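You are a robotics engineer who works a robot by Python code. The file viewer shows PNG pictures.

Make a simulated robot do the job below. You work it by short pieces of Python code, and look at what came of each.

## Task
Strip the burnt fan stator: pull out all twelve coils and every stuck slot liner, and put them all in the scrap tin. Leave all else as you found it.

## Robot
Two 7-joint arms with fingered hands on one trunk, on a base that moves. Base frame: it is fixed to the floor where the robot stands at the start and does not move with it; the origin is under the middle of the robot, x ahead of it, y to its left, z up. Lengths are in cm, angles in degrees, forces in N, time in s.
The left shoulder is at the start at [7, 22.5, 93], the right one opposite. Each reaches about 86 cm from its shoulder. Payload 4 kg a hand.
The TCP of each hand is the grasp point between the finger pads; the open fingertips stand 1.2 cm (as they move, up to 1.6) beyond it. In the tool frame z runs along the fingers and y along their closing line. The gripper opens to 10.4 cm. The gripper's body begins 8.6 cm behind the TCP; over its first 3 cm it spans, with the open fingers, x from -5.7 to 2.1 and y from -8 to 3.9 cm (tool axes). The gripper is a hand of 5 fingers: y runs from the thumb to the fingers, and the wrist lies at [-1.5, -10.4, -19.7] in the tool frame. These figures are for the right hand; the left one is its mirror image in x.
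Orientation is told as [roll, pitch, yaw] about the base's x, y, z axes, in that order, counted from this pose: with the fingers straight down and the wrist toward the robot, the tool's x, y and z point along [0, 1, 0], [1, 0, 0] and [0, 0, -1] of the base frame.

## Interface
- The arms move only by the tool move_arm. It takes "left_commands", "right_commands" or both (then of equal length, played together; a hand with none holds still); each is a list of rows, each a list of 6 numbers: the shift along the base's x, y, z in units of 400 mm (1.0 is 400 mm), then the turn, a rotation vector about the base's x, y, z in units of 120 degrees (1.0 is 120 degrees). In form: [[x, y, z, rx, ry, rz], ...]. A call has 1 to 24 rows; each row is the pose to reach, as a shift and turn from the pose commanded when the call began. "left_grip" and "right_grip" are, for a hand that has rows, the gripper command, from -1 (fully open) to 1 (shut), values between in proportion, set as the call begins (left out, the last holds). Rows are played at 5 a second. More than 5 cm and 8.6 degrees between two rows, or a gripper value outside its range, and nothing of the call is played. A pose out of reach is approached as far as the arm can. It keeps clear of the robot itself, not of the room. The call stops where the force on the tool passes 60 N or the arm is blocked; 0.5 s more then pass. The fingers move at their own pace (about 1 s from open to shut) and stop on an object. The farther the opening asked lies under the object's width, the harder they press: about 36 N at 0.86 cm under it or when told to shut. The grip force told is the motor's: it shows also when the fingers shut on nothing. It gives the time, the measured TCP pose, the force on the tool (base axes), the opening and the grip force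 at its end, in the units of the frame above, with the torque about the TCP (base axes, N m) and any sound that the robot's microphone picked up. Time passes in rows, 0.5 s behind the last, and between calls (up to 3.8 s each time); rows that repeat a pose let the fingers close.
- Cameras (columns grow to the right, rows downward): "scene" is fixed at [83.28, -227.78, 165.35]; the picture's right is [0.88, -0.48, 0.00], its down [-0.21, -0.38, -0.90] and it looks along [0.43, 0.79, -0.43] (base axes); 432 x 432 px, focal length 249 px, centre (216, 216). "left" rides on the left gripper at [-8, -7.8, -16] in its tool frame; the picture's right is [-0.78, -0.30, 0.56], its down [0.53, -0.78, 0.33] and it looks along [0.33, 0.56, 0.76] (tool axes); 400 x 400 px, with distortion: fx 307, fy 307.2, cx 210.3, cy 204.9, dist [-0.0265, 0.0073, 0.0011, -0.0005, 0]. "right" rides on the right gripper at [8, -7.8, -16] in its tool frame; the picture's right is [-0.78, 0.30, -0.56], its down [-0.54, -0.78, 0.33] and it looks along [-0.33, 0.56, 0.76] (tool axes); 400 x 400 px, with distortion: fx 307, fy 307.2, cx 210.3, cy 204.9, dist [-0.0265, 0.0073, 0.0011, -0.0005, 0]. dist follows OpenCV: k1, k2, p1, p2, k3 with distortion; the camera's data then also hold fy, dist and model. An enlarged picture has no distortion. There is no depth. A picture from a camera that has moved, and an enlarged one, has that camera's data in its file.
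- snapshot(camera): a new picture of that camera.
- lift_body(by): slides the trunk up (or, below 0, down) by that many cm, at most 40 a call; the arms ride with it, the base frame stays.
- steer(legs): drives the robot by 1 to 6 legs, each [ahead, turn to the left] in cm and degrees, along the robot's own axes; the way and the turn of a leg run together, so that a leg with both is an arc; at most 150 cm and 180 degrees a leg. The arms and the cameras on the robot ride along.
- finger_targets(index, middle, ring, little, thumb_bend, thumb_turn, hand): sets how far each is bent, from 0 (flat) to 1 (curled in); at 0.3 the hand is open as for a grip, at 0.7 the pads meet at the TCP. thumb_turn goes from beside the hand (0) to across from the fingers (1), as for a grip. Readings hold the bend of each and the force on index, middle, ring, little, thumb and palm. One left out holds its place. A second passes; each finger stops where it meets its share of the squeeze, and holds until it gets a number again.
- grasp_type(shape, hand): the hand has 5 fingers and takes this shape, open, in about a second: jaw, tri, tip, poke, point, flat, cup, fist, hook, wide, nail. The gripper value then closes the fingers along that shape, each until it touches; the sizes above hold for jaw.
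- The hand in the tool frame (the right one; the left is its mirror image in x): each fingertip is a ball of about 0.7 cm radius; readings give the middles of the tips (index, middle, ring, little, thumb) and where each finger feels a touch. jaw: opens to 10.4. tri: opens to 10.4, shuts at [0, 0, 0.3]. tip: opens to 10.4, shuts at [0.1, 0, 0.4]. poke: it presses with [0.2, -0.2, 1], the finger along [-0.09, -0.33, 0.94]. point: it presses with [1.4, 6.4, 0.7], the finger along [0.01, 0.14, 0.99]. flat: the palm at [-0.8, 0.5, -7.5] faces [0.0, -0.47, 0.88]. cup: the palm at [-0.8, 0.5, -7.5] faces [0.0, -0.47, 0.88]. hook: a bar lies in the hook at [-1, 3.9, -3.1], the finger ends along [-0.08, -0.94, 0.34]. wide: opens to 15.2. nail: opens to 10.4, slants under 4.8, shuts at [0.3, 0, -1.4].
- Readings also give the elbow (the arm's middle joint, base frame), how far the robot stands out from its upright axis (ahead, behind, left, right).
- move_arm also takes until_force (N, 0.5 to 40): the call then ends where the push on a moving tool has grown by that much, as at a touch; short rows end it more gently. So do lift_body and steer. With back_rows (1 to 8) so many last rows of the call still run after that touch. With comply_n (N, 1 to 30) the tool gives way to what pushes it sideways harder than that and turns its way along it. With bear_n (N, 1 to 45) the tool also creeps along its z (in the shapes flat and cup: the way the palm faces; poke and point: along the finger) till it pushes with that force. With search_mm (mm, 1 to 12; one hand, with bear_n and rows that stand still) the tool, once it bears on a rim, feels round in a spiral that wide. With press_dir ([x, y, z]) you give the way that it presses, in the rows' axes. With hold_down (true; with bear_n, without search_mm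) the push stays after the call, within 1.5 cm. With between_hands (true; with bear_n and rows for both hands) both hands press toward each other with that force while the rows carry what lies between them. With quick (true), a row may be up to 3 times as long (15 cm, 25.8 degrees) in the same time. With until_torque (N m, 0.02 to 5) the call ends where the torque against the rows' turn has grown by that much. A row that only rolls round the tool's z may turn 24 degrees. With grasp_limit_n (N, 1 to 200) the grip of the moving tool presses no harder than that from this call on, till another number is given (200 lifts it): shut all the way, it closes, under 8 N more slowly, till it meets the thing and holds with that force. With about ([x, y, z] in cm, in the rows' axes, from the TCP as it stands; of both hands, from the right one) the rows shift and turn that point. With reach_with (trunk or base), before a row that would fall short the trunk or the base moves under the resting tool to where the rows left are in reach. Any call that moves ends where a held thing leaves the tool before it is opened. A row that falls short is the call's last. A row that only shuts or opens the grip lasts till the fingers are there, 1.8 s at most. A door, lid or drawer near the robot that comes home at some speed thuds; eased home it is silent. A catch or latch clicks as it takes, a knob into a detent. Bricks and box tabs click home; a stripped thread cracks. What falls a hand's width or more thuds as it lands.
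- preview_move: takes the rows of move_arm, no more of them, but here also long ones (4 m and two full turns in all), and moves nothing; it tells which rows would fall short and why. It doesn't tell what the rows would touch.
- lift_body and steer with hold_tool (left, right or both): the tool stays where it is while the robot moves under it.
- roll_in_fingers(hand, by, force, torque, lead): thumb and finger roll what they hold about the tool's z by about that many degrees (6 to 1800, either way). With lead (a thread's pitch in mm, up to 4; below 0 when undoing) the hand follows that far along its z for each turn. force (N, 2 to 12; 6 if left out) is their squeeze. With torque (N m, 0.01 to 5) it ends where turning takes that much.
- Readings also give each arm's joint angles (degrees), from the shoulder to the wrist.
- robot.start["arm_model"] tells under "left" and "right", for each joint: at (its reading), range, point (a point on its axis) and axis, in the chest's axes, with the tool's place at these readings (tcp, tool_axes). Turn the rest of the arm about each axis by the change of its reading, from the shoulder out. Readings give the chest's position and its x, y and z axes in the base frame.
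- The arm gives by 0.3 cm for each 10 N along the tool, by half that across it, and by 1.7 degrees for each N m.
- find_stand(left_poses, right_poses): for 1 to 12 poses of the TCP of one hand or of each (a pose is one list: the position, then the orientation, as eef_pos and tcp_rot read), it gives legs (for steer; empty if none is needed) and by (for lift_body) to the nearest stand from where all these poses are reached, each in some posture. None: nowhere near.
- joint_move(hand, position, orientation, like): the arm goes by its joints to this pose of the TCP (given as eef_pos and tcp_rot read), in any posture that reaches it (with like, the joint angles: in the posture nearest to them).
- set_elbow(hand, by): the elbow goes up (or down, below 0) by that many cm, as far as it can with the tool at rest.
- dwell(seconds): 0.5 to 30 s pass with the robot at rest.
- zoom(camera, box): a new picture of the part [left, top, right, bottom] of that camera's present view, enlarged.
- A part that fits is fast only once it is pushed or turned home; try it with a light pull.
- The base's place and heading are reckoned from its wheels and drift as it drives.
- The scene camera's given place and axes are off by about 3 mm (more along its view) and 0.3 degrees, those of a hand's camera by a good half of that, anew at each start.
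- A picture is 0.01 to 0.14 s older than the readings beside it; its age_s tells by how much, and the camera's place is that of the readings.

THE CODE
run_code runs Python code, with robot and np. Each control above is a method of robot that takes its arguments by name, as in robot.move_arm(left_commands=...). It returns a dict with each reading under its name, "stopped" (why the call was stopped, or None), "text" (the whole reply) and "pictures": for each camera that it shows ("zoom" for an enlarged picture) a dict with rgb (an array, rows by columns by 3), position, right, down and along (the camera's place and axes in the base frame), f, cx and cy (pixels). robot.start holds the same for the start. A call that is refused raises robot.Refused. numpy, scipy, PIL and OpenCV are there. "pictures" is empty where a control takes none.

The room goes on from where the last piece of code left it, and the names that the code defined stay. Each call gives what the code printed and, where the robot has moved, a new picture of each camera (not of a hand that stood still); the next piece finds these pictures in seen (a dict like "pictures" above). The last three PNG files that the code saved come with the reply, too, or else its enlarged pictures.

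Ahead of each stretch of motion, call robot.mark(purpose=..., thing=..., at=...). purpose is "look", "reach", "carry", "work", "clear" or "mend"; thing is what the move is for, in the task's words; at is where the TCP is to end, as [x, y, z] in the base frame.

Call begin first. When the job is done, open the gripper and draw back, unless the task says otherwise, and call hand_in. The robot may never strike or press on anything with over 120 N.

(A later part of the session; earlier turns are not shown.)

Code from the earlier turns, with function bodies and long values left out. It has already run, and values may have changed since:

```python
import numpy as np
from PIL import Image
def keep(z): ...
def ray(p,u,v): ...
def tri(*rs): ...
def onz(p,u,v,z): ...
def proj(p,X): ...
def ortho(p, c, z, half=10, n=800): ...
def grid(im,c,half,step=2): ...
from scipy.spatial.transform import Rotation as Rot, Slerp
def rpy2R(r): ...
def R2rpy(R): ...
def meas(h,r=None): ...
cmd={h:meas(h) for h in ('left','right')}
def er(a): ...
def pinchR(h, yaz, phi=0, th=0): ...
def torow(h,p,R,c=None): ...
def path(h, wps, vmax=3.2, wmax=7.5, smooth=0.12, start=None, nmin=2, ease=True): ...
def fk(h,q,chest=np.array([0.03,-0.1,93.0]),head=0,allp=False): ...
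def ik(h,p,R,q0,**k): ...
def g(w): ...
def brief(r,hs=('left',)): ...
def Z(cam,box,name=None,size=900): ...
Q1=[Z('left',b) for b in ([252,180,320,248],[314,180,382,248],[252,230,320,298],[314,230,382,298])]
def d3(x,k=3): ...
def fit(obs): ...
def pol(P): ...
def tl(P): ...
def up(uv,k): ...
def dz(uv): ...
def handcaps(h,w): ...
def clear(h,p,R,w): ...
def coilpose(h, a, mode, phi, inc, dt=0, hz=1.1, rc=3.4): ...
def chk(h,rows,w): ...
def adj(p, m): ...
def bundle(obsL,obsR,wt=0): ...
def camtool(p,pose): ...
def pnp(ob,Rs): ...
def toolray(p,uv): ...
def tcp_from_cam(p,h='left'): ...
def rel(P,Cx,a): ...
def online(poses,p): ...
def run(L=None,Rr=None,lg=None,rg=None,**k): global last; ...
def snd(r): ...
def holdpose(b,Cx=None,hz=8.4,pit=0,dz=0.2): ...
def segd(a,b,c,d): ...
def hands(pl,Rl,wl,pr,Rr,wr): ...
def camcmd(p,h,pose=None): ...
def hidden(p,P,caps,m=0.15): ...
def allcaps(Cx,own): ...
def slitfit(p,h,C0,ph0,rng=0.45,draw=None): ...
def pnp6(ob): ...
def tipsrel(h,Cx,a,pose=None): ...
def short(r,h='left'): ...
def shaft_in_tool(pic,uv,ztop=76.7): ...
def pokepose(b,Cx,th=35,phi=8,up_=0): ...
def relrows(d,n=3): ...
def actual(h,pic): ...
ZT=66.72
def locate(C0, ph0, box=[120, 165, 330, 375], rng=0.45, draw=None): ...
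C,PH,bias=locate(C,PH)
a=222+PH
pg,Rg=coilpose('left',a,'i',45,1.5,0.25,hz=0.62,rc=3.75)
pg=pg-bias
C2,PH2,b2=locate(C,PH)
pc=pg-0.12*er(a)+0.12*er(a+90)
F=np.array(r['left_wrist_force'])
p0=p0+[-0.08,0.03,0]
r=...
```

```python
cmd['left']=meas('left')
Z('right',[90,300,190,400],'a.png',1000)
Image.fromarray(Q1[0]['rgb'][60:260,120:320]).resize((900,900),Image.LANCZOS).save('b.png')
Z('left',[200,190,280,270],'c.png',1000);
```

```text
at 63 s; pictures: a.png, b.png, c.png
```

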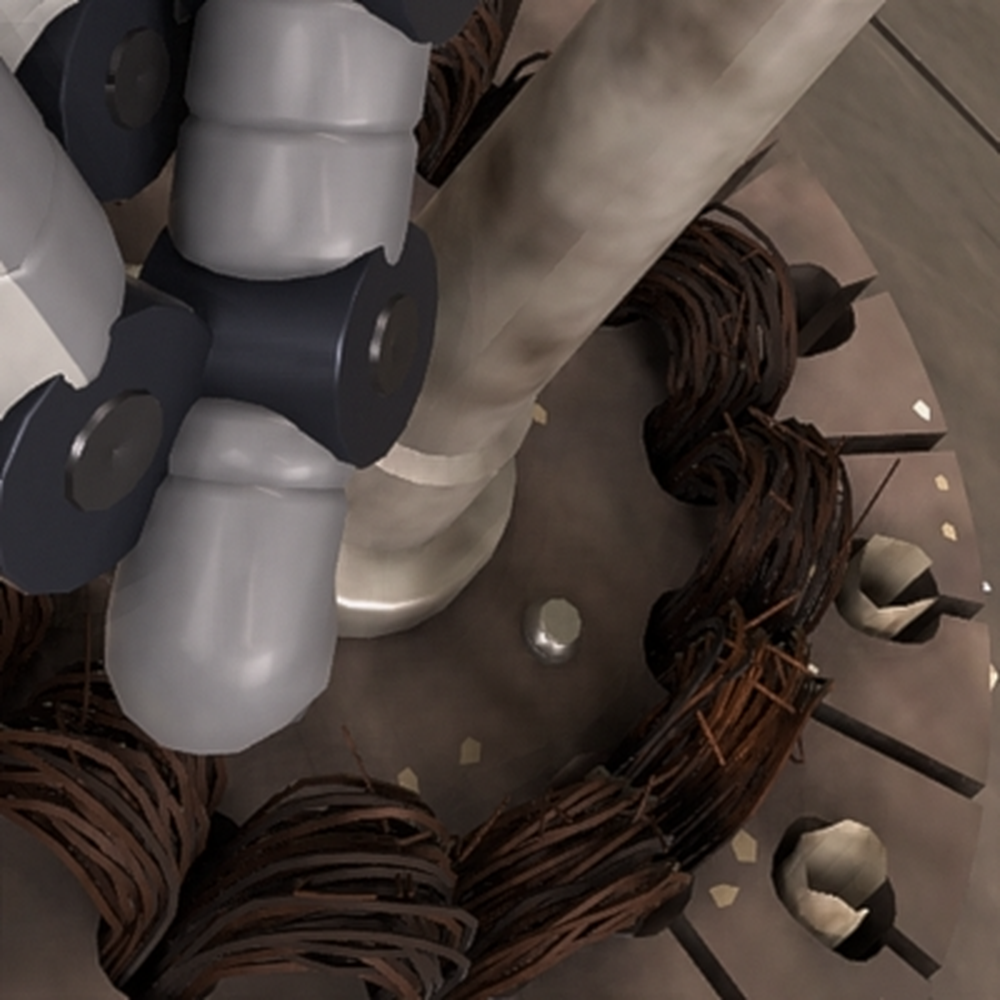

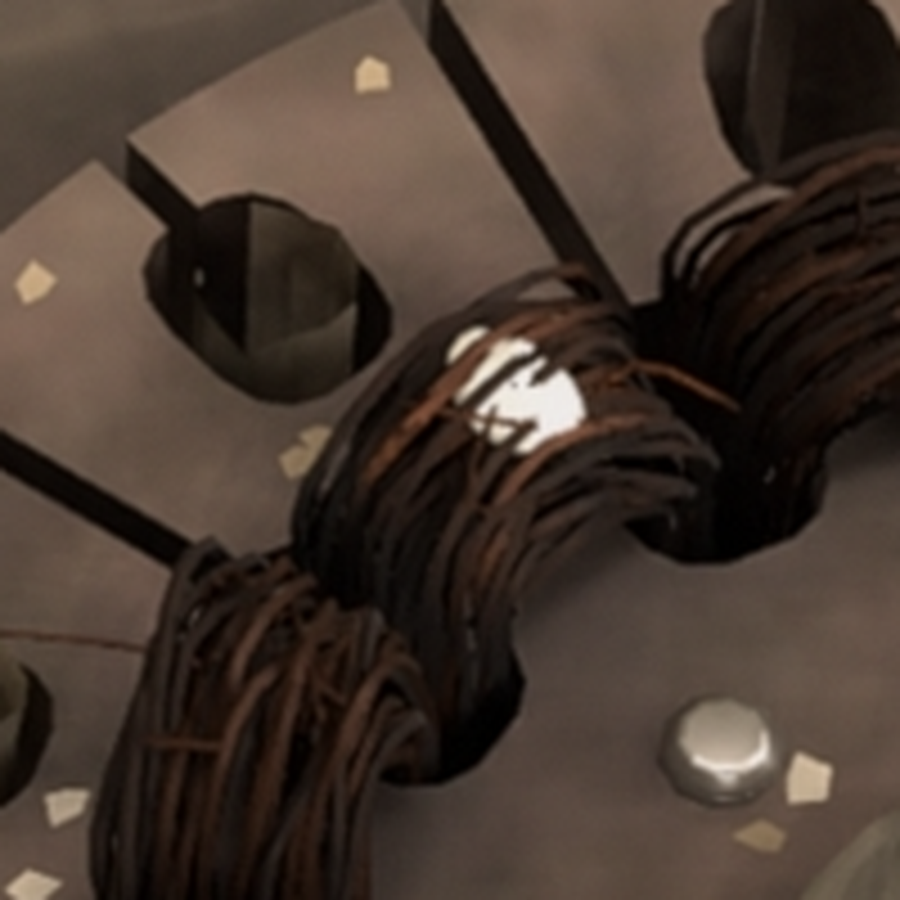

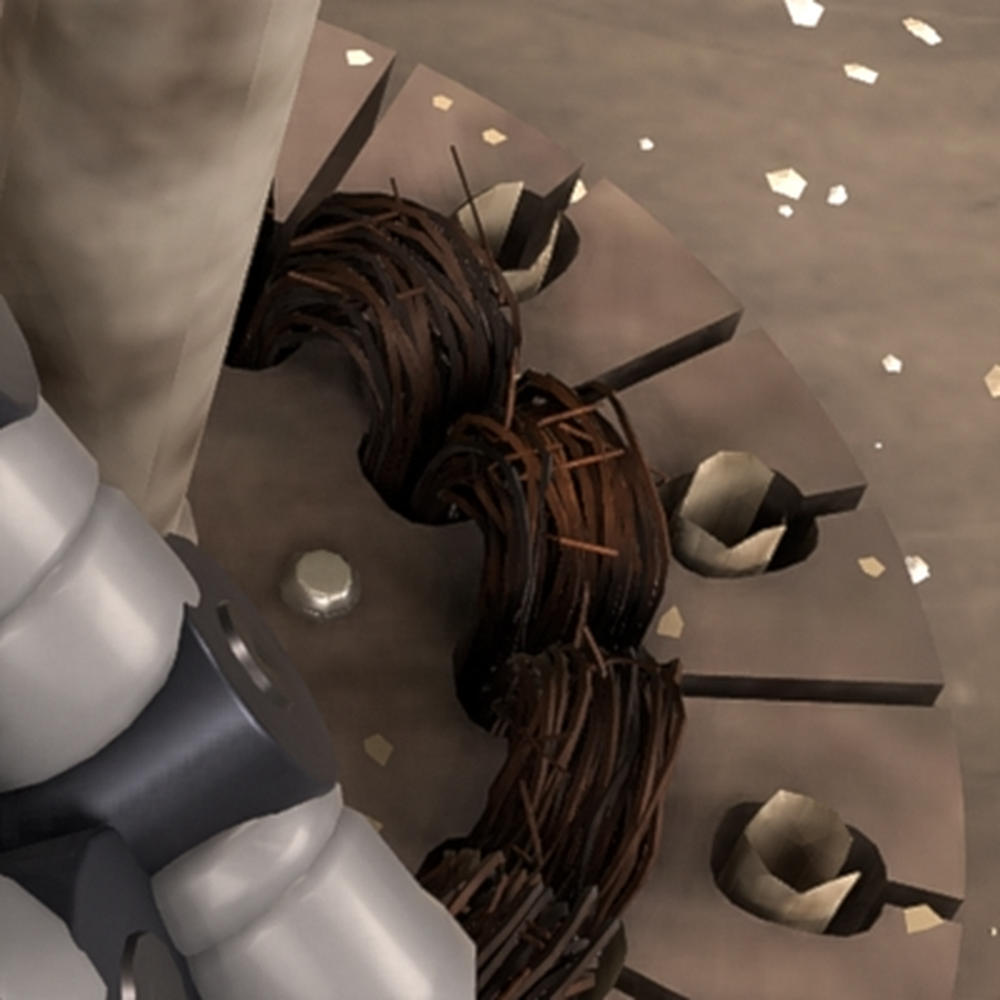

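```python
r=last=robot.move_arm(right_commands=relrows([0.3,0.15,0],2),bear_n=30,press_dir=[0,0,-1],hold_down=True);cmd['right']=meas('right');short(r,'right')
C,PH,bias=locate(C,PH);a=222+PH
pg,Rg=coilpose('left',a,'i',45,0.5,0.25,hz=0.62,rc=3.75);pg=pg-bias
robot.mark(purpose='mend',thing='grip the coil anew after the slip',at=list(pg))
r=run(L=[(pg+0.1*er(a)+[0,0,2.3],Rg),(pg+0.05*er(a)+[0,0,1.9],Rg)]+[(pg+[0,0,z],Rg) for z in (1.4,0.9,0.45,0.15,0)],lg=g(1.4));short(r)
pc=pg-0.1*er(a)+0.14*er(a+90)
r=run(L=[((pg+pc)/2,Rg)]+[(pc,Rg)]*5,lg=1,grasp_limit_n=28);short(r)
BOX=[70,340,130,400]
def shot(): return Z('right',BOX)['rgb']
ims=[shot()]
robot.mark(purpose='work',thing='rock a coil loose and pull it out',at=list(pc+[0,0,2.5]))
F=np.array(r['left_wrist_force']);p0=pc+np.r_[np.clip(F[:2]/25,-.25,.25),0]+[-0.08,0,0]
r=run(L=path('left',[(p0+[0,0,1.1],Rg)],vmax=0.5,ease=False,nmin=1));short(r);ims.append(shot())
for d in (0.5*er(a),-0.5*er(a)):
    r=run(L=path('left',[(p0+d+[0,0,1.1],Rg)],vmax=0.5,ease=False,nmin=1));short(r);ims.append(shot())
    if r['stopped']:break
while len(ims)<4: ims.append(ims[-1])
Image.fromarray(np.vstack([np.hstack(ims[:2]),np.hstack(ims[2:])])).resize((1400,1400),Image.LANCZOS).save('a.png')
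```

```text
63.4 None z [78.51, 1.93, 77.55] F [3.5, 3.4, 31.5] w 0.0 tips [0.2, -0.12, 0.14] [0.62, -0.29, -4.14] ff 31.5 0.0 touch [[0.02, 0.04, 0.85]] | R [3.5, 3.4, 31.5] [78.51, 1.93, 77.55]
fit [ 78.68   2.2  -13.07] n 12 inl 12 sd [0.05 0.02 0.4 ]
bias [-0.08 -0.03 -0.02]
65.3 None z [75.26, 0.7, 67.8] F [1.4, 0.3, 3.6] w 1.42 tips [-0.09, 1.13, 0.37] [-0.04, -1.3, 0.18] ff 4.3 0.1 touch [[0.32, 1.1, 0.85]] | R [2.7, 1.3, 31.2] [78.46, 1.89, 77.54]
67.6 None z [75.24, 0.66, 67.83] F [-1.4, -0.6, 2.9] w 0.51 tips [-0.06, 0.96, 0.35] [0.0, -0.8, 0.26] ff 27.4 26.3 touch [[-0.14, 0.56, 0.42], [0.08, -0.43, 0.32]] | R [1.9, 1.3, 30.2] [78.44, 1.93, 77.49]
68.7 None z [75.33, 0.78, 67.93] F [-2.6, -0.1, -12.5] w 0.43 tips [-0.06, 0.96, 0.35] [0.13, -0.75, 0.25] ff 23.1 25.0 touch [[-0.07, 0.64, 0.37], [0.09, -0.35, 0.33]] | R [0.7, 1.5, 31.1] [78.55, 1.91, 77.45]
69.6 None z [75.11, 0.64, 68.11] F [3.4, 3.3, -14.3] w 0.38 tips [-0.09, 1.03, 0.33] [0.08, -0.69, 0.24] ff 27.4 22.8 touch [[-0.06, 0.71, 0.43], [0.13, -0.2, 0.21]] | R [-1.1, -0.2, 30.9] [78.56, 1.87, 77.53]
70.7 None z [75.33, 0.76, 68.05] F [-8.6, 0.5, -12.3] w 0.43 tips [-0.12, 0.77, 0.34] [0.05, -0.9, 0.31] ff 21.3 29.3 touch [[-0.04, 0.37, 0.31], [0.14, -0.48, 0.28]] | R [2.3, 2.0, 29.1] [78.42, 1.82, 77.46]
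at 71 s; pictures: scene, left, a.png
```

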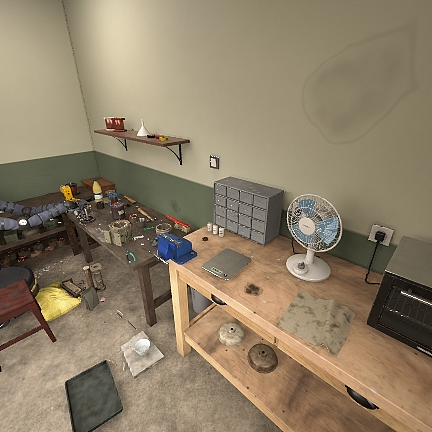

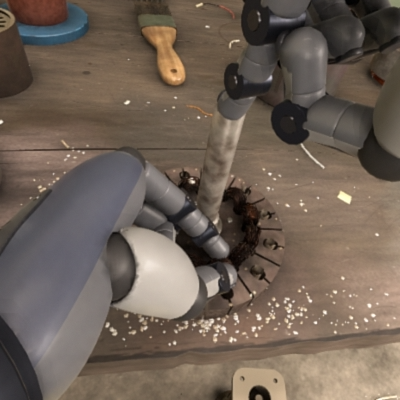

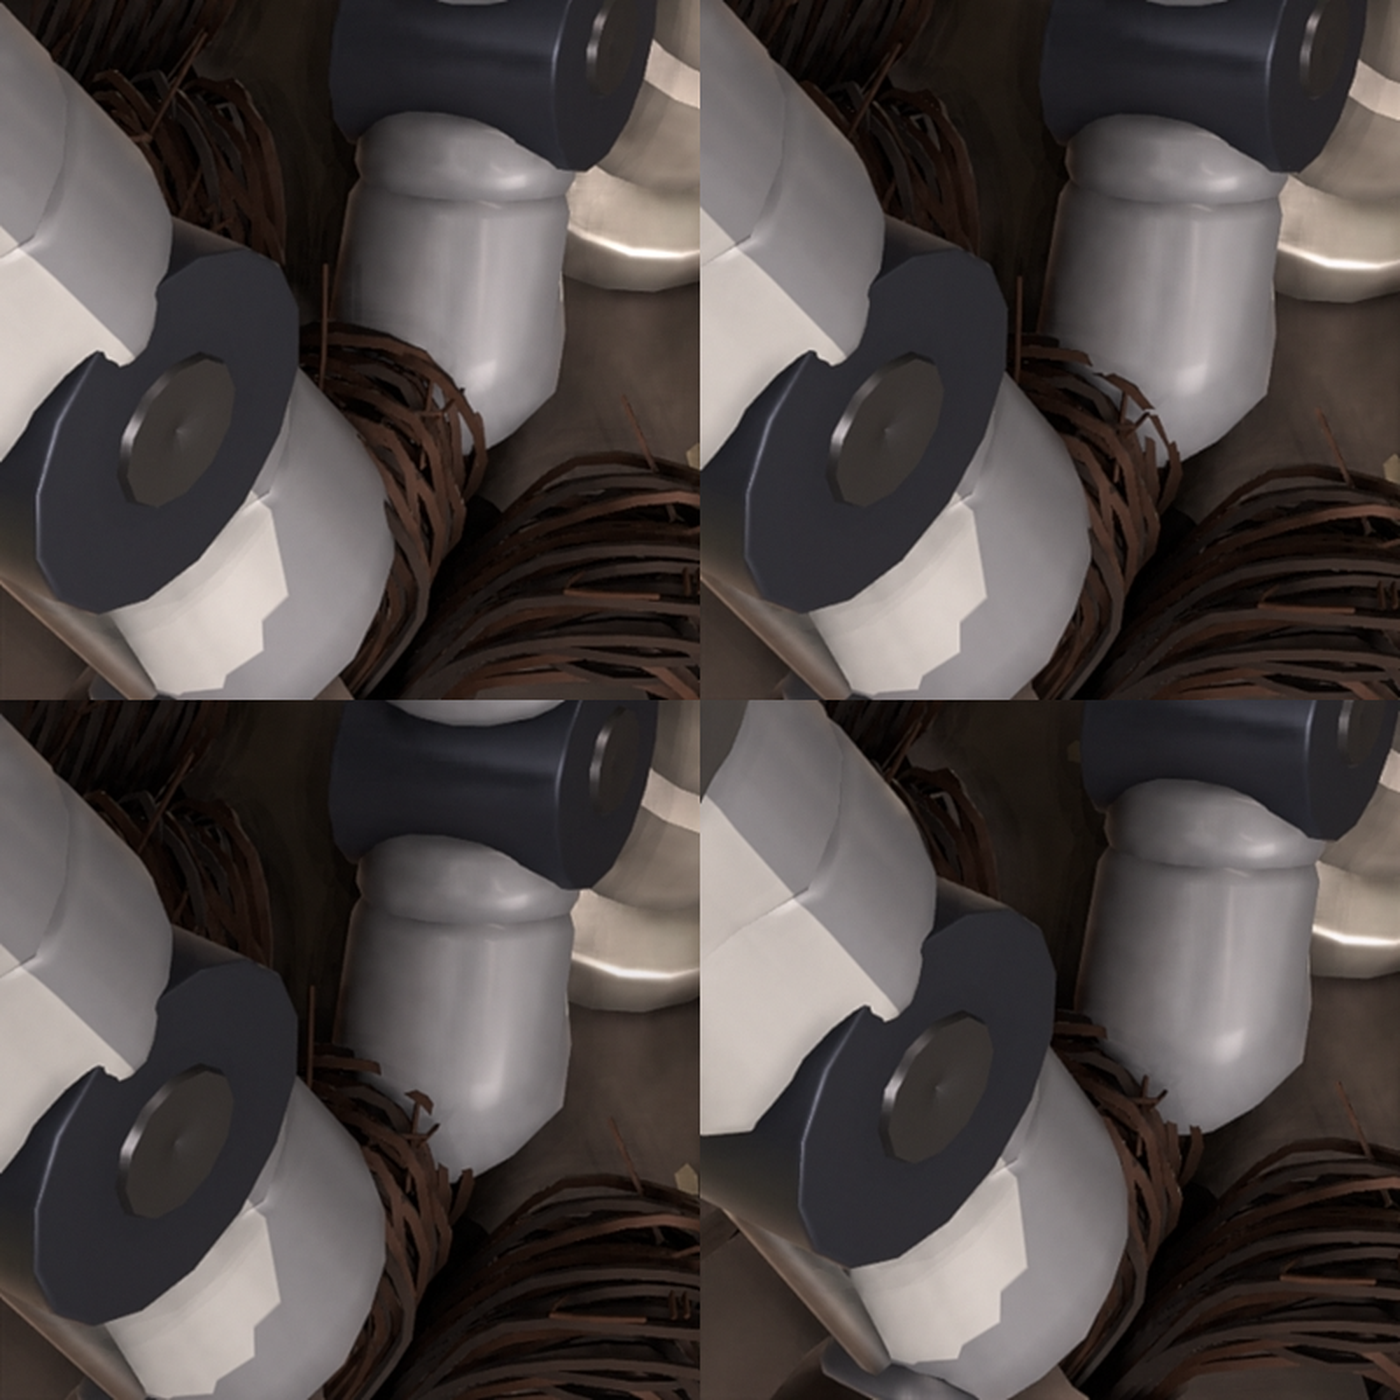

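```python
r=run(L=[(p0+[0,0,0.3],Rg),(p0+[0,0,-0.4],Rg),(p0+[0,0,-0.6],Rg),(p0+[0,0,-0.6],Rg)],grasp_limit_n=200);short(r)
r=last=robot.move_arm(right_commands=relrows([0,0,0],2),bear_n=40,press_dir=[0,0,-1],hold_down=True);cmd['right']=meas('right');short(r);print(r['left_grip_force'])
ims=[shot()]
if r['left_eef_pos'][2]<68.05 and r['left_finger forces'][0]>15:
    r=run(L=[(p0+[0,0,z],Rg) for z in (1.4,3.0,3.3)]);short(r);ims.append(shot())
Image.fromarray(np.hstack(ims)).resize((700*len(ims),700),Image.LANCZOS).save('a.png')
A3b=Z('left',[160,200,290,330],'b.png',1000)
B3=Z('right',[40,290,150,400],'c.png',1000)
```

```text
71.6 None z [75.2, 0.66, 67.94] F [-4.7, 2.9, 3.6] w 0.54 tips [-0.17, 0.87, 0.24] [0.02, -0.71, 0.2] ff 31.7 34.5 touch [[-0.16, 0.6, 0.39], [-0.03, -0.26, 0.12]] | R [0.0, -1.2, 28.2] [78.34, 1.81, 77.4]
72.5 None z [75.17, 0.65, 67.95] F [-2.2, 3.1, 3.9] w 0.54 tips [-0.15, 0.97, 0.33] [-0.09, -0.7, 0.18] ff 31.7 32.5 touch [[-0.08, 0.63, 0.33], [0.0, -0.28, 0.22]] | R [-1.9, -1.2, 35.6] [78.32, 1.83, 77.23]
36.5
73.7 stopped in row 3 (left hand): the held thing left the tool; the comman z [75.17, 0.43, 71.1] F [-0.1, 0.9, 0.9] w 0.01 tips [-0.12, 0.65, 0.45] [0.09, -0.49, 0.36] ff 0.0 0.1 touch [] | R [1.8, -5.5, 38.2] [78.5, 1.59, 77.47]
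at 74 s; pictures: scene, right, left, a.png, b.png, c.png
```

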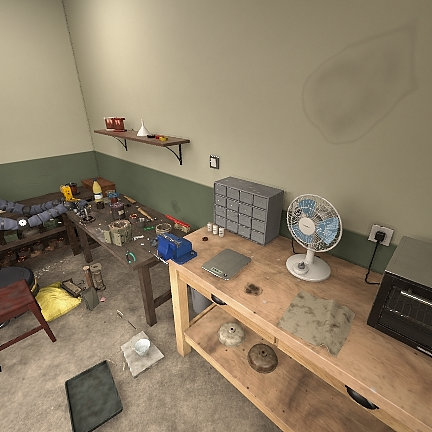

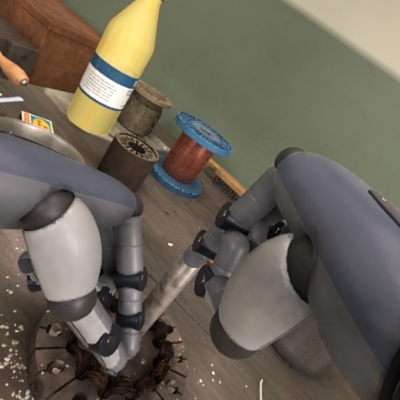

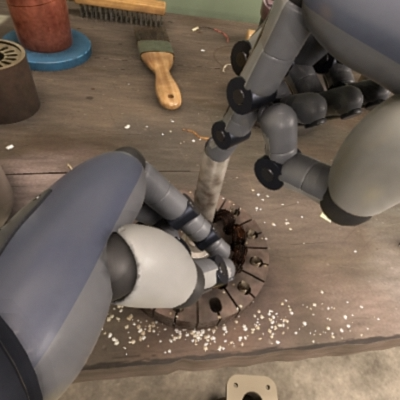

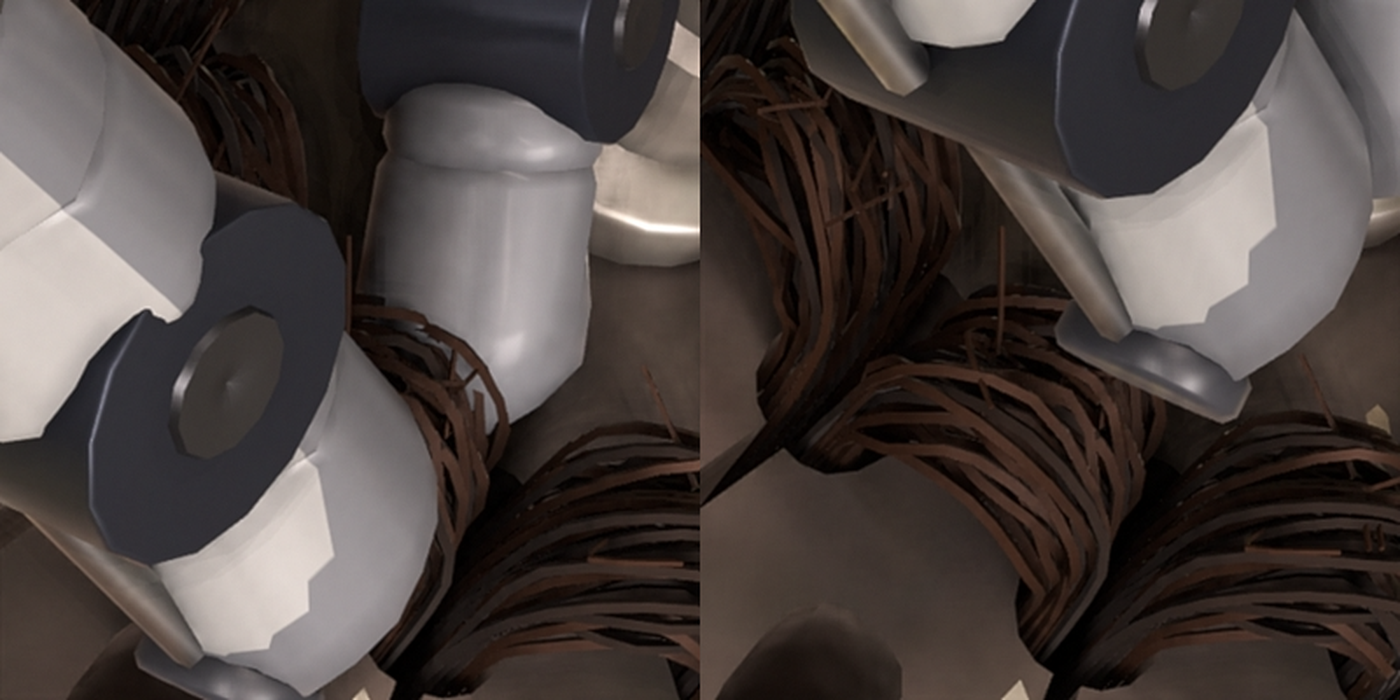

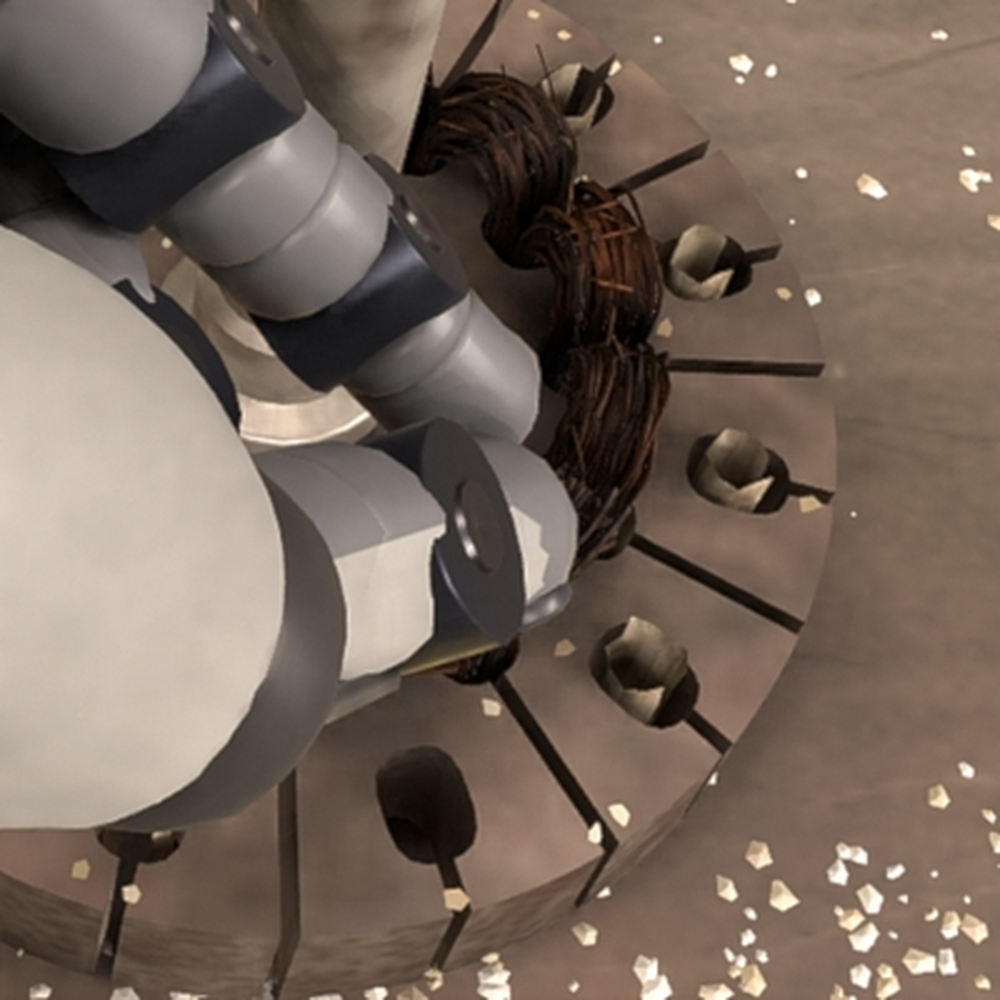

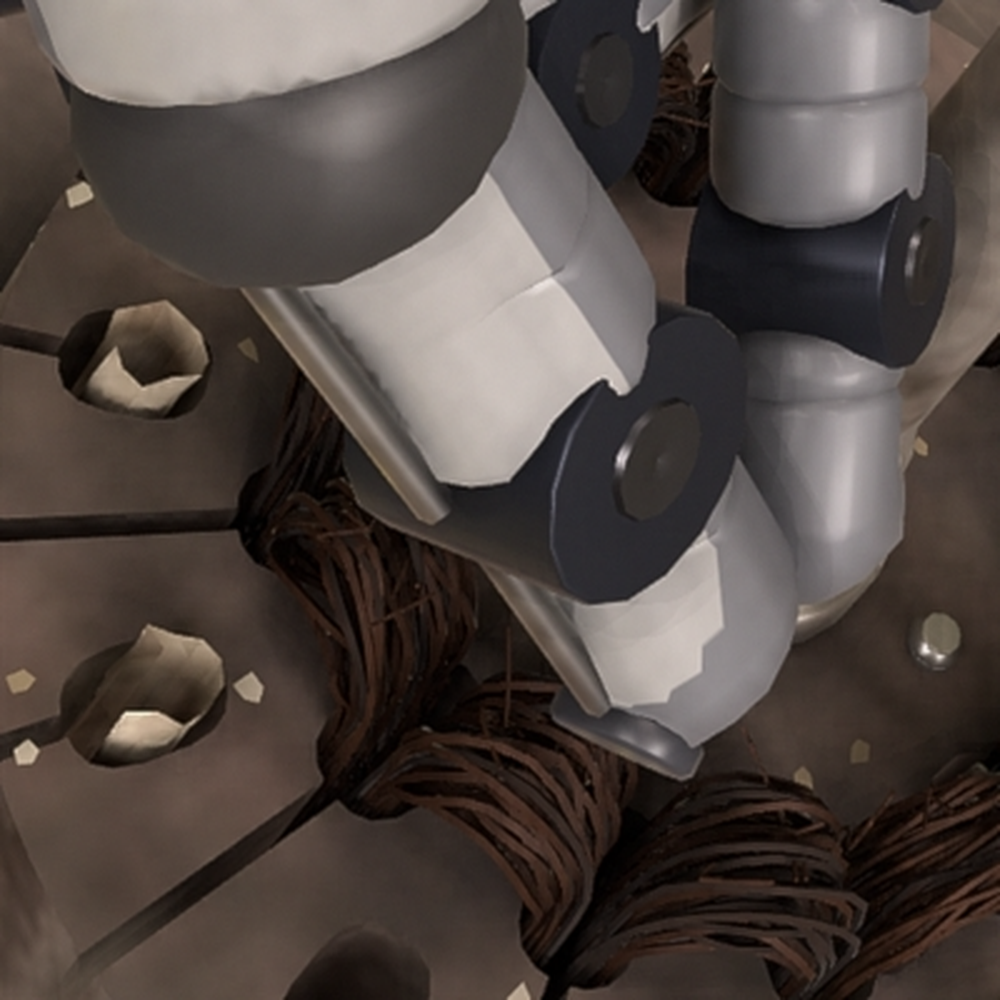

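```python
cmd['left']=meas('left')
C,PH,bias=locate(C,PH);a=222+PH
pg,Rg=coilpose('left',a,'i',42,-1,0.25,hz=0.5,rc=3.78);pg=pg-bias
robot.mark(purpose='mend',thing='grip the coil anew after the slip',at=list(pg))
r=run(L=[(pg+0.1*er(a)+[0,0,3.2],Rg),(pg+0.05*er(a)+[0,0,2.3],Rg)]+[(pg+[0,0,z],Rg) for z in (1.5,0.9,0.45,0.15,0)],lg=g(1.4));short(r)
pc=pg-0.03*er(a)+0.14*er(a+90)
r=run(L=[((pg+pc)/2,Rg)]+[(pc,Rg)]*5,lg=1,grasp_limit_n=200);short(r)
ims=[shot()]
robot.mark(purpose='work',thing='pull out a coil',at=list(pc+[0,0,2.5]))
F=np.array(r['left_wrist_force']);p0=pc+np.r_[np.clip(F[:2]/20,-.3,.3),0]
for z,o in ((1.4,0.6),(1.9,0.75),(2.3,0.85),(2.7,0.9),(3.1,0.9)):
    r=run(L=path('left',[(p0+o*er(a)+[0,0,z],Rg)],vmax=0.6,ease=False,nmin=1));short(r);ims.append(shot())
    if r['stopped'] or r['left_finger forces'][0]<3 or r['left_eef_pos'][2]>68.9:break
while len(ims)<6: ims.append(ims[-1]*0)
Image.fromarray(np.vstack([np.hstack(ims[:3]),np.hstack(ims[3:])])).resize((1650,1100),Image.LANCZOS).save('a.png')
```

```text
fit [ 78.68   2.18 -12.83] n 12 inl 12 sd [0.05 0.02 0.4 ]
bias [0.02 0.12 0.07]
75.6 None z [75.24, 0.65, 67.84] F [1.9, 0.1, 5.9] w 1.47 tips [-0.03, 1.42, 0.41] [0.05, -1.47, 0.36] ff 6.8 0.1 touch [[0.39, 1.34, 1.07]] | R [-1.6, -1.1, 37.9] [78.19, 1.79, 77.47]
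77.9 None z [75.28, 0.77, 67.82] F [-1.3, 1.0, 6.5] w 0.56 tips [-0.03, 1.05, 0.27] [0.02, -0.66, 0.21] ff 40.1 32.8 touch [[0.0, 0.73, 0.55], [0.03, -0.32, 0.27]] | R [-0.6, 0.8, 38.5] [78.34, 1.79, 77.39]
78.9 None z [74.88, 0.44, 68.09] F [11.1, -0.7, -8.7] w 0.65 tips [-0.04, 1.44, 0.34] [0.04, -0.24, 0.13] ff 30.3 22.6 touch [[-0.09, 1.05, 0.41], [-0.05, 0.21, -0.06]] | R [-2.2, 1.0, 41.3] [78.45, 2.1, 77.44]
79.6 None z [74.72, 0.42, 68.18] F [10.4, -1.1, -14.2] w 0.7 tips [0.02, 1.54, 0.33] [0.01, -0.22, 0.02] ff 28.6 20.8 touch [[-0.02, 1.19, 0.39], [0.0, 0.24, 0.0]] | R [-2.8, -0.1, 41.9] [78.48, 2.12, 77.43]
80.7 stopped in row 1 (left hand): the held thing left the tool; the comman z [74.43, 0.36, 69.64] F [1.0, 0.7, -0.2] w 0.0 tips [-0.11, 1.0, 0.46] [0.01, -0.46, 0.33] ff 0.0 0.0 touch [] | R [-2.9, 1.0, 39.5] [78.34, 1.77, 77.43]
at 81 s; pictures: scene, right, left, a.png
```

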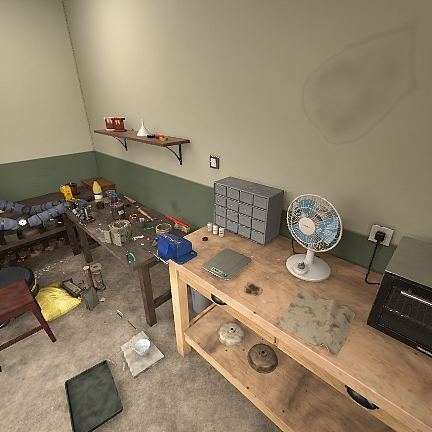

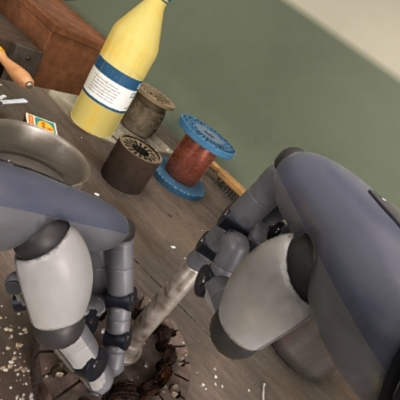

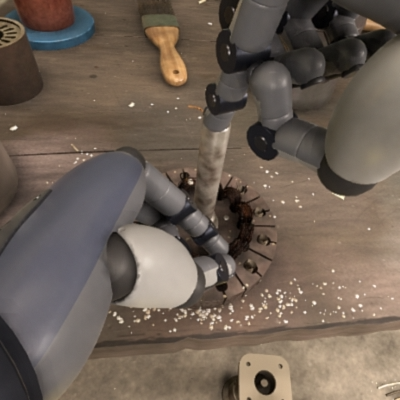

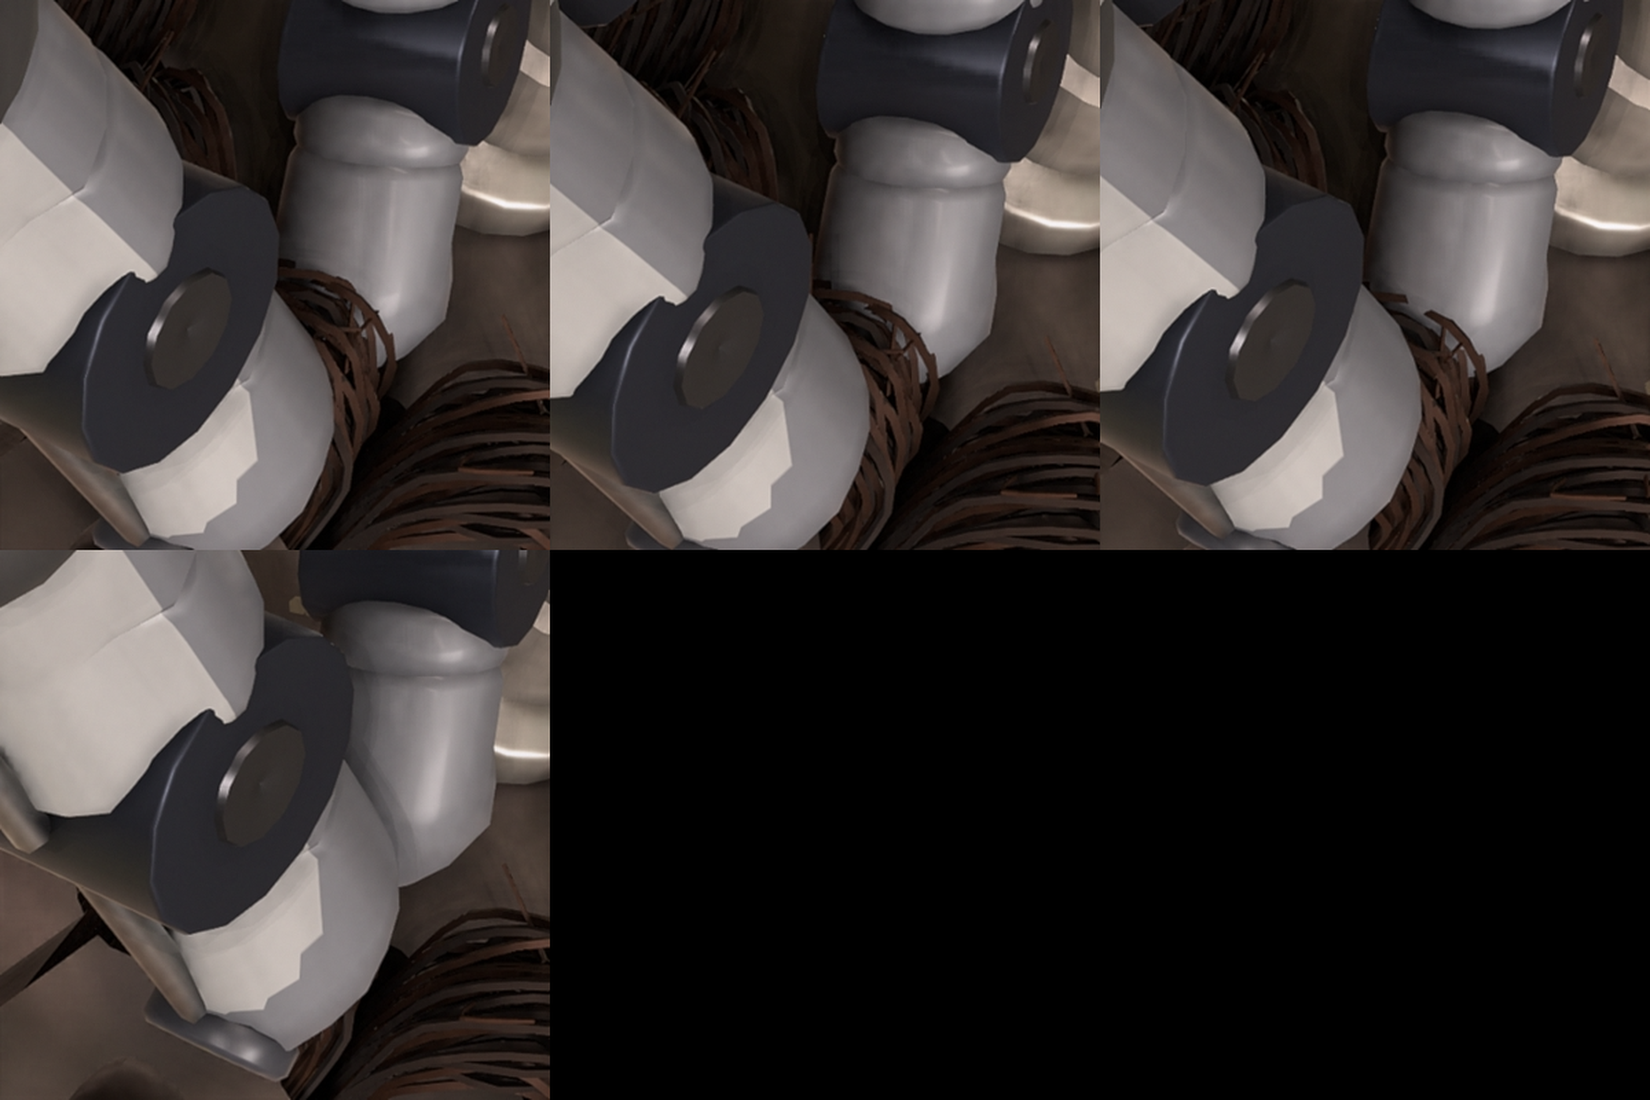

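```python
cmd['left']=meas('left')
pl,Rl=cmd['left']
pn=C+8.2*er(203)+[0,0,5.0]
Rn=pinchR('left',22,35,0)
print([tuple(map(float,hands(pn,Rn,10,*cmd['right'],0)))],clear('left',pn,Rn,10.4)[0].round(1)[:8],clear('left',pn,Rn,10.4)[1].round(1)[:8])
pn=C+9.0*er(203)+[0,0,5.0];print(clear('left',pn,Rn,10.4)[0].round(1)[:8])
robot.mark(purpose='mend',thing='change to the nail pinch for the coil',at=list(pn))
r=run(L=path('left',[(pn,Rn)],vmax=2),lg=g(1.4));short(r)
last=robot.grasp_type(shape='nail',hand='left');brief(last)
pn2=C+6.0*er(205)+[0,0,3.2]
r=run(L=[(pn,Rn)]+path('left',[(pn2,Rn)],vmax=1.2),lg=g(1.4));brief(r)
A6=Z('left',[130,180,270,320],'a.png',1000);B3=Z('right',[0,270,130,400],'b.png',1000);H3=Z('scene',[64,200,96,232],'c.png',864)
poseN=meas('left')
```

```text
[(-0.2, 22.0, 22.0)] [ 0.8  0.8  1.   1.9 12.5 12.5 12.4 10.9] [4.  4.  5.  7.  4.  4.  5.3 7.3]
[ 1.6  1.5  1.7  2.6 13.3 13.3 13.2 11.6]
83.0 None z [70.75, -1.43, 71.46] F [-0.4, -0.4, -0.3] w 1.08 tips [0.04, 1.4, 0.42] [-0.03, -1.5, 0.3] ff 0.0 0.0 touch [] | R [-1.1, 0.0, 38.4] [78.34, 1.76, 77.45]
t 83.8 stopped None
left [70.74, -1.22, 71.37] [-35.1, -0.3, 22.2] F [0.0, -0.2, 0.1] T [0.05, -0.01, 0.02] w 9.18 gf 0.0
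  tips [[-0.08, 5.74, 0.37], [0.85, -0.41, -4.68], [2.47, -0.65, -5.59], [3.6, -0.85, -6.26], [0.03, -5.78, 0.17]] bend [0.31, 0.93, 0.95, 0.96, 0.35, 0.98] ff [0.0, 0.0, 0.0, 0.1, 0.0, 0.0] q [55.6, 8.0, -44.5, 76.7, 20.4, -69.4, 78.1]
t 87.2 stopped None
left [73.57, -0.28, 69.5] [-35.1, -0.2, 22.2] F [0.0, 0.7, 0.1] T [0.01, 0.04, -0.03] w 1.41 gf 0.0
  tips [[-0.24, 1.37, -1.37], [0.85, -0.41, -4.68], [2.51, -0.69, -5.44], [3.6, -0.85, -6.26], [-0.32, -1.51, -1.43]] bend [0.73, 0.93, 0.95, 0.96, 0.5, 1.0] ff [0.0, 0.1, 0.0, 0.0, 0.0, 0.0] q [56.9, 6.8, -43.9, 67.9, 21.6, -63.2, 74.6]
at 87 s; pictures: scene, left, a.png, b.png, c.png
```

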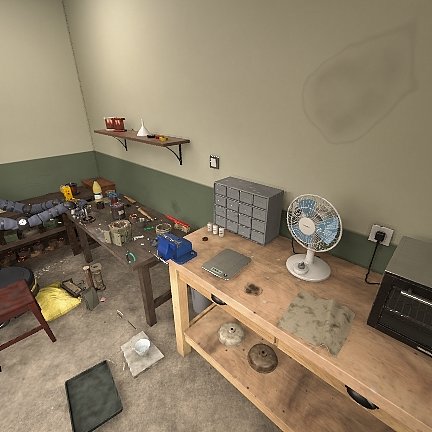

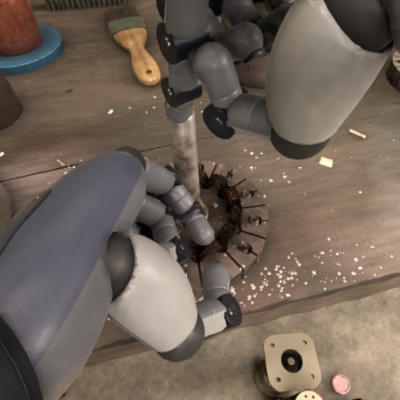

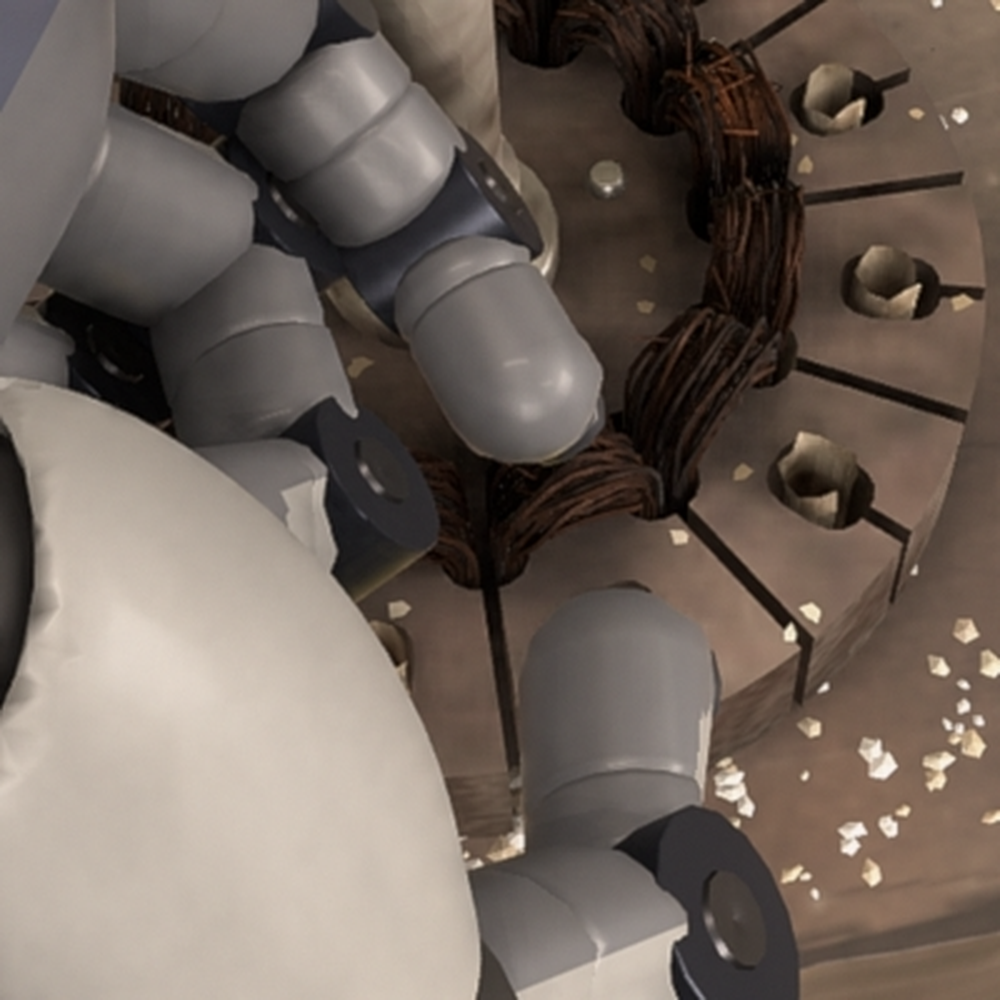

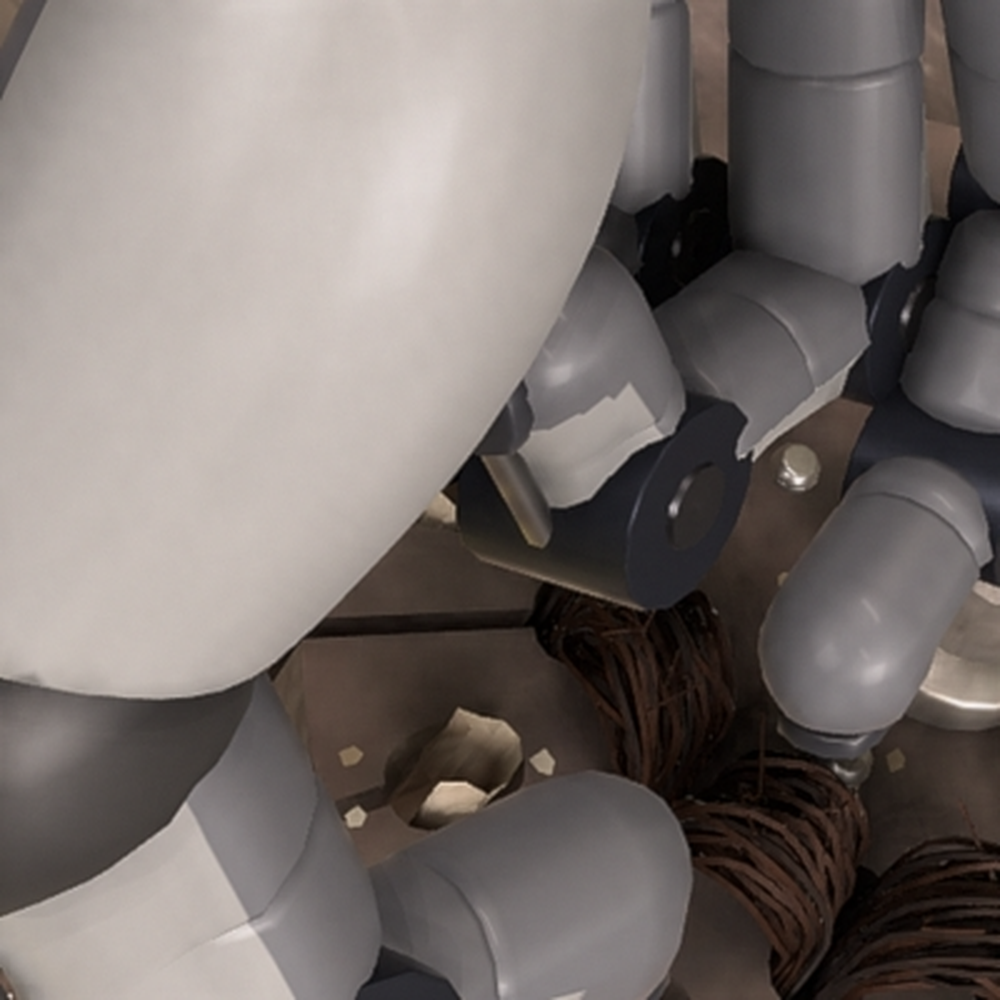

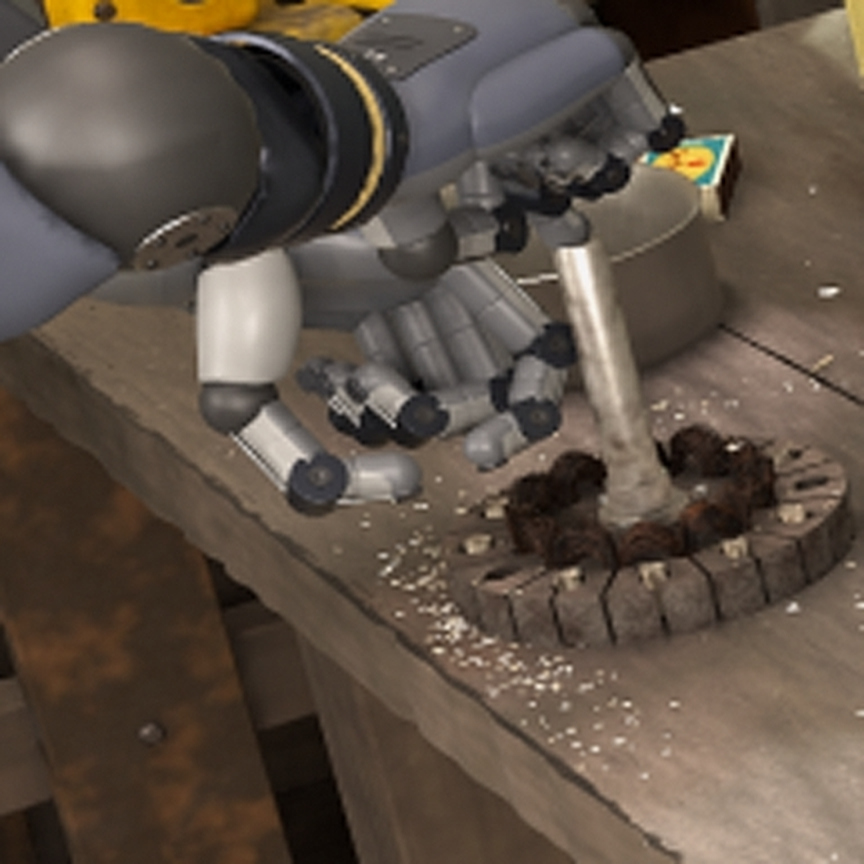

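```python
_tipcaps=handcaps
def handcaps(h,w):
    cs=_tipcaps(h,w)
    if last[h+'_shape']!='nail': return cs
    s=1 if h=='left' else -1;d=(w-1.4)/2
    it=[-.25,1.4+d,-1.38];dip=[-.3,3.25+d,-1.9];pip=[-.5,4.45+.6*d,-3.95];mcp=[-0.9,2.4,-8]
    tt=[-.3,-1.5-d,-1.42];ip=[-.3,-3.95-d,-2.0];tm=[-.3,-5.7-.6*d,-5.0];tb=[-0.6,-3.9,-9]
    L=[(it,it,.7),(it,dip,.72),(dip,pip,.8),(pip,mcp,.9),(tt,tt,.75),(tt,ip,.8),(ip,tm,.95),(tm,tb,1.5)]
    return [(np.array(a)*[s,1,1],np.array(b)*[s,1,1],r) for a,b,r in L]+cs[8:]
NM=np.array([-0.28,-0.05,-1.4])
def linerpose(a,phi=8,yaw=0,hz=0.75,rl=5.12,Cx=None):
    Cx=C if Cx is None else Cx
    R=pinchR('left',a-90+yaw,phi,0)
    return Cx+rl*er(a)+[0,0,hz]-R@NM,R
a=162+PH
pgl,Rl=linerpose(a,8,-10)
print(R2rpy(Rl),clear('left',pgl,Rl,1.7)[0].round(1),clear('left',pgl,Rl,1.7)[1].round(1))
for c_ in handcaps('left',1.7)[:8]: print(rel(pgl+Rl@c_[1],C,a))
q,e=ik('left',pgl,Rl,np.array(last['left_joint angles']));pts=fk('left',q,allp=True)[2];print(q.round(),e,np.linalg.norm(pts[5]-pts[1]))
hov=pgl+[0,0,2.4]
cmd['right']=meas('right');pr,Rp=cmd['right']
Rw=holdpose(228,C,pit=35)[1];pw=np.array([71,-13,84.])
rowsR=path('right',[(pr+[0,0,3.2],Rp),(pw,Rw)],vmax=3)
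rowsL=[cmd['left']]*2+path('left',[((cmd['left'][0]+hov)/2+[-0.8,0,0.8],Slerp([0,1],Rot.from_matrix([cmd['left'][1],Rl]))(0.5).as_matrix()),(hov,Rl)],vmax=1.5,wmax=5)
n=max(len(rowsL),len(rowsR));print(len(rowsL),len(rowsR),[float(hands(*rowsL[min(i,len(rowsL)-1)],1.7,*rowsR[min(i,len(rowsR)-1)],0)[0]) for i in range(n)],chk('left',rowsL,1.7))
print(robot.preview_move(right_commands=[torow('right',*w) for w in rowsR])['text'][:150],robot.preview_move(left_commands=[torow('left',*w) for w in rowsL])['text'][:150])
```

```text
[-8.          0.         49.17056646] [3.4 3.3 3.9 3.8 3.8 3.8 5.1 5.1 5.  4.9 5.1 5.1 6.8 6.8 6.9 6.8 8.5 8.6
 8.7 8.4 3.3 7.  7.8] [ 0.   0.   0.4  2.4  0.  -0.   0.4  2.8  1.6  1.7  1.8  6.   1.8  1.9
  2.   5.8  2.3  2.4  2.5  5.5  6.3  9.5 14.1]
[ 4.87 -1.58  0.73]
[ 4.57 -3.41  1.25]
[ 4.46 -4.54  3.31]
[ 4.99 -2.47  7.37]
[5.38 1.58 0.77]
[5.89 3.98 1.35]
[6.59 5.57 4.32]
[6.52 3.66 8.32]
[ 71.  -8. -52.  37.  10. -85.  87.] 0.0013754211261650096 62.00061289210909
12 15 [0.5, 1.5, 2.1, 2.8, 2.8, 2.4, 2.1, 1.9, 2.1, 2.0, 2.1, 3.0, 4.0, 4.9, 5.3] [0.37, 0.37, 0.58, 1.07, 1.51, 1.94, 2.34, 2.69, 3.06, 3.3, 3.32, 3.28]
every row is in reach
right fingertips at the last pose, as now bent (base frame): [[71.3, -12.9, 80.6], [68.0, -16.4, 82.5], [66.7, -17.3, 81.6], [65 every row is in reach
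left fingertips at the last pose, as now bent (base frame): [[75.6, 5.9, 69.4], [73.3, 5.5, 72.6], [71.7, 6.5, 73.1], [70.8, 7.2
at 87 s; pictures: scene
```

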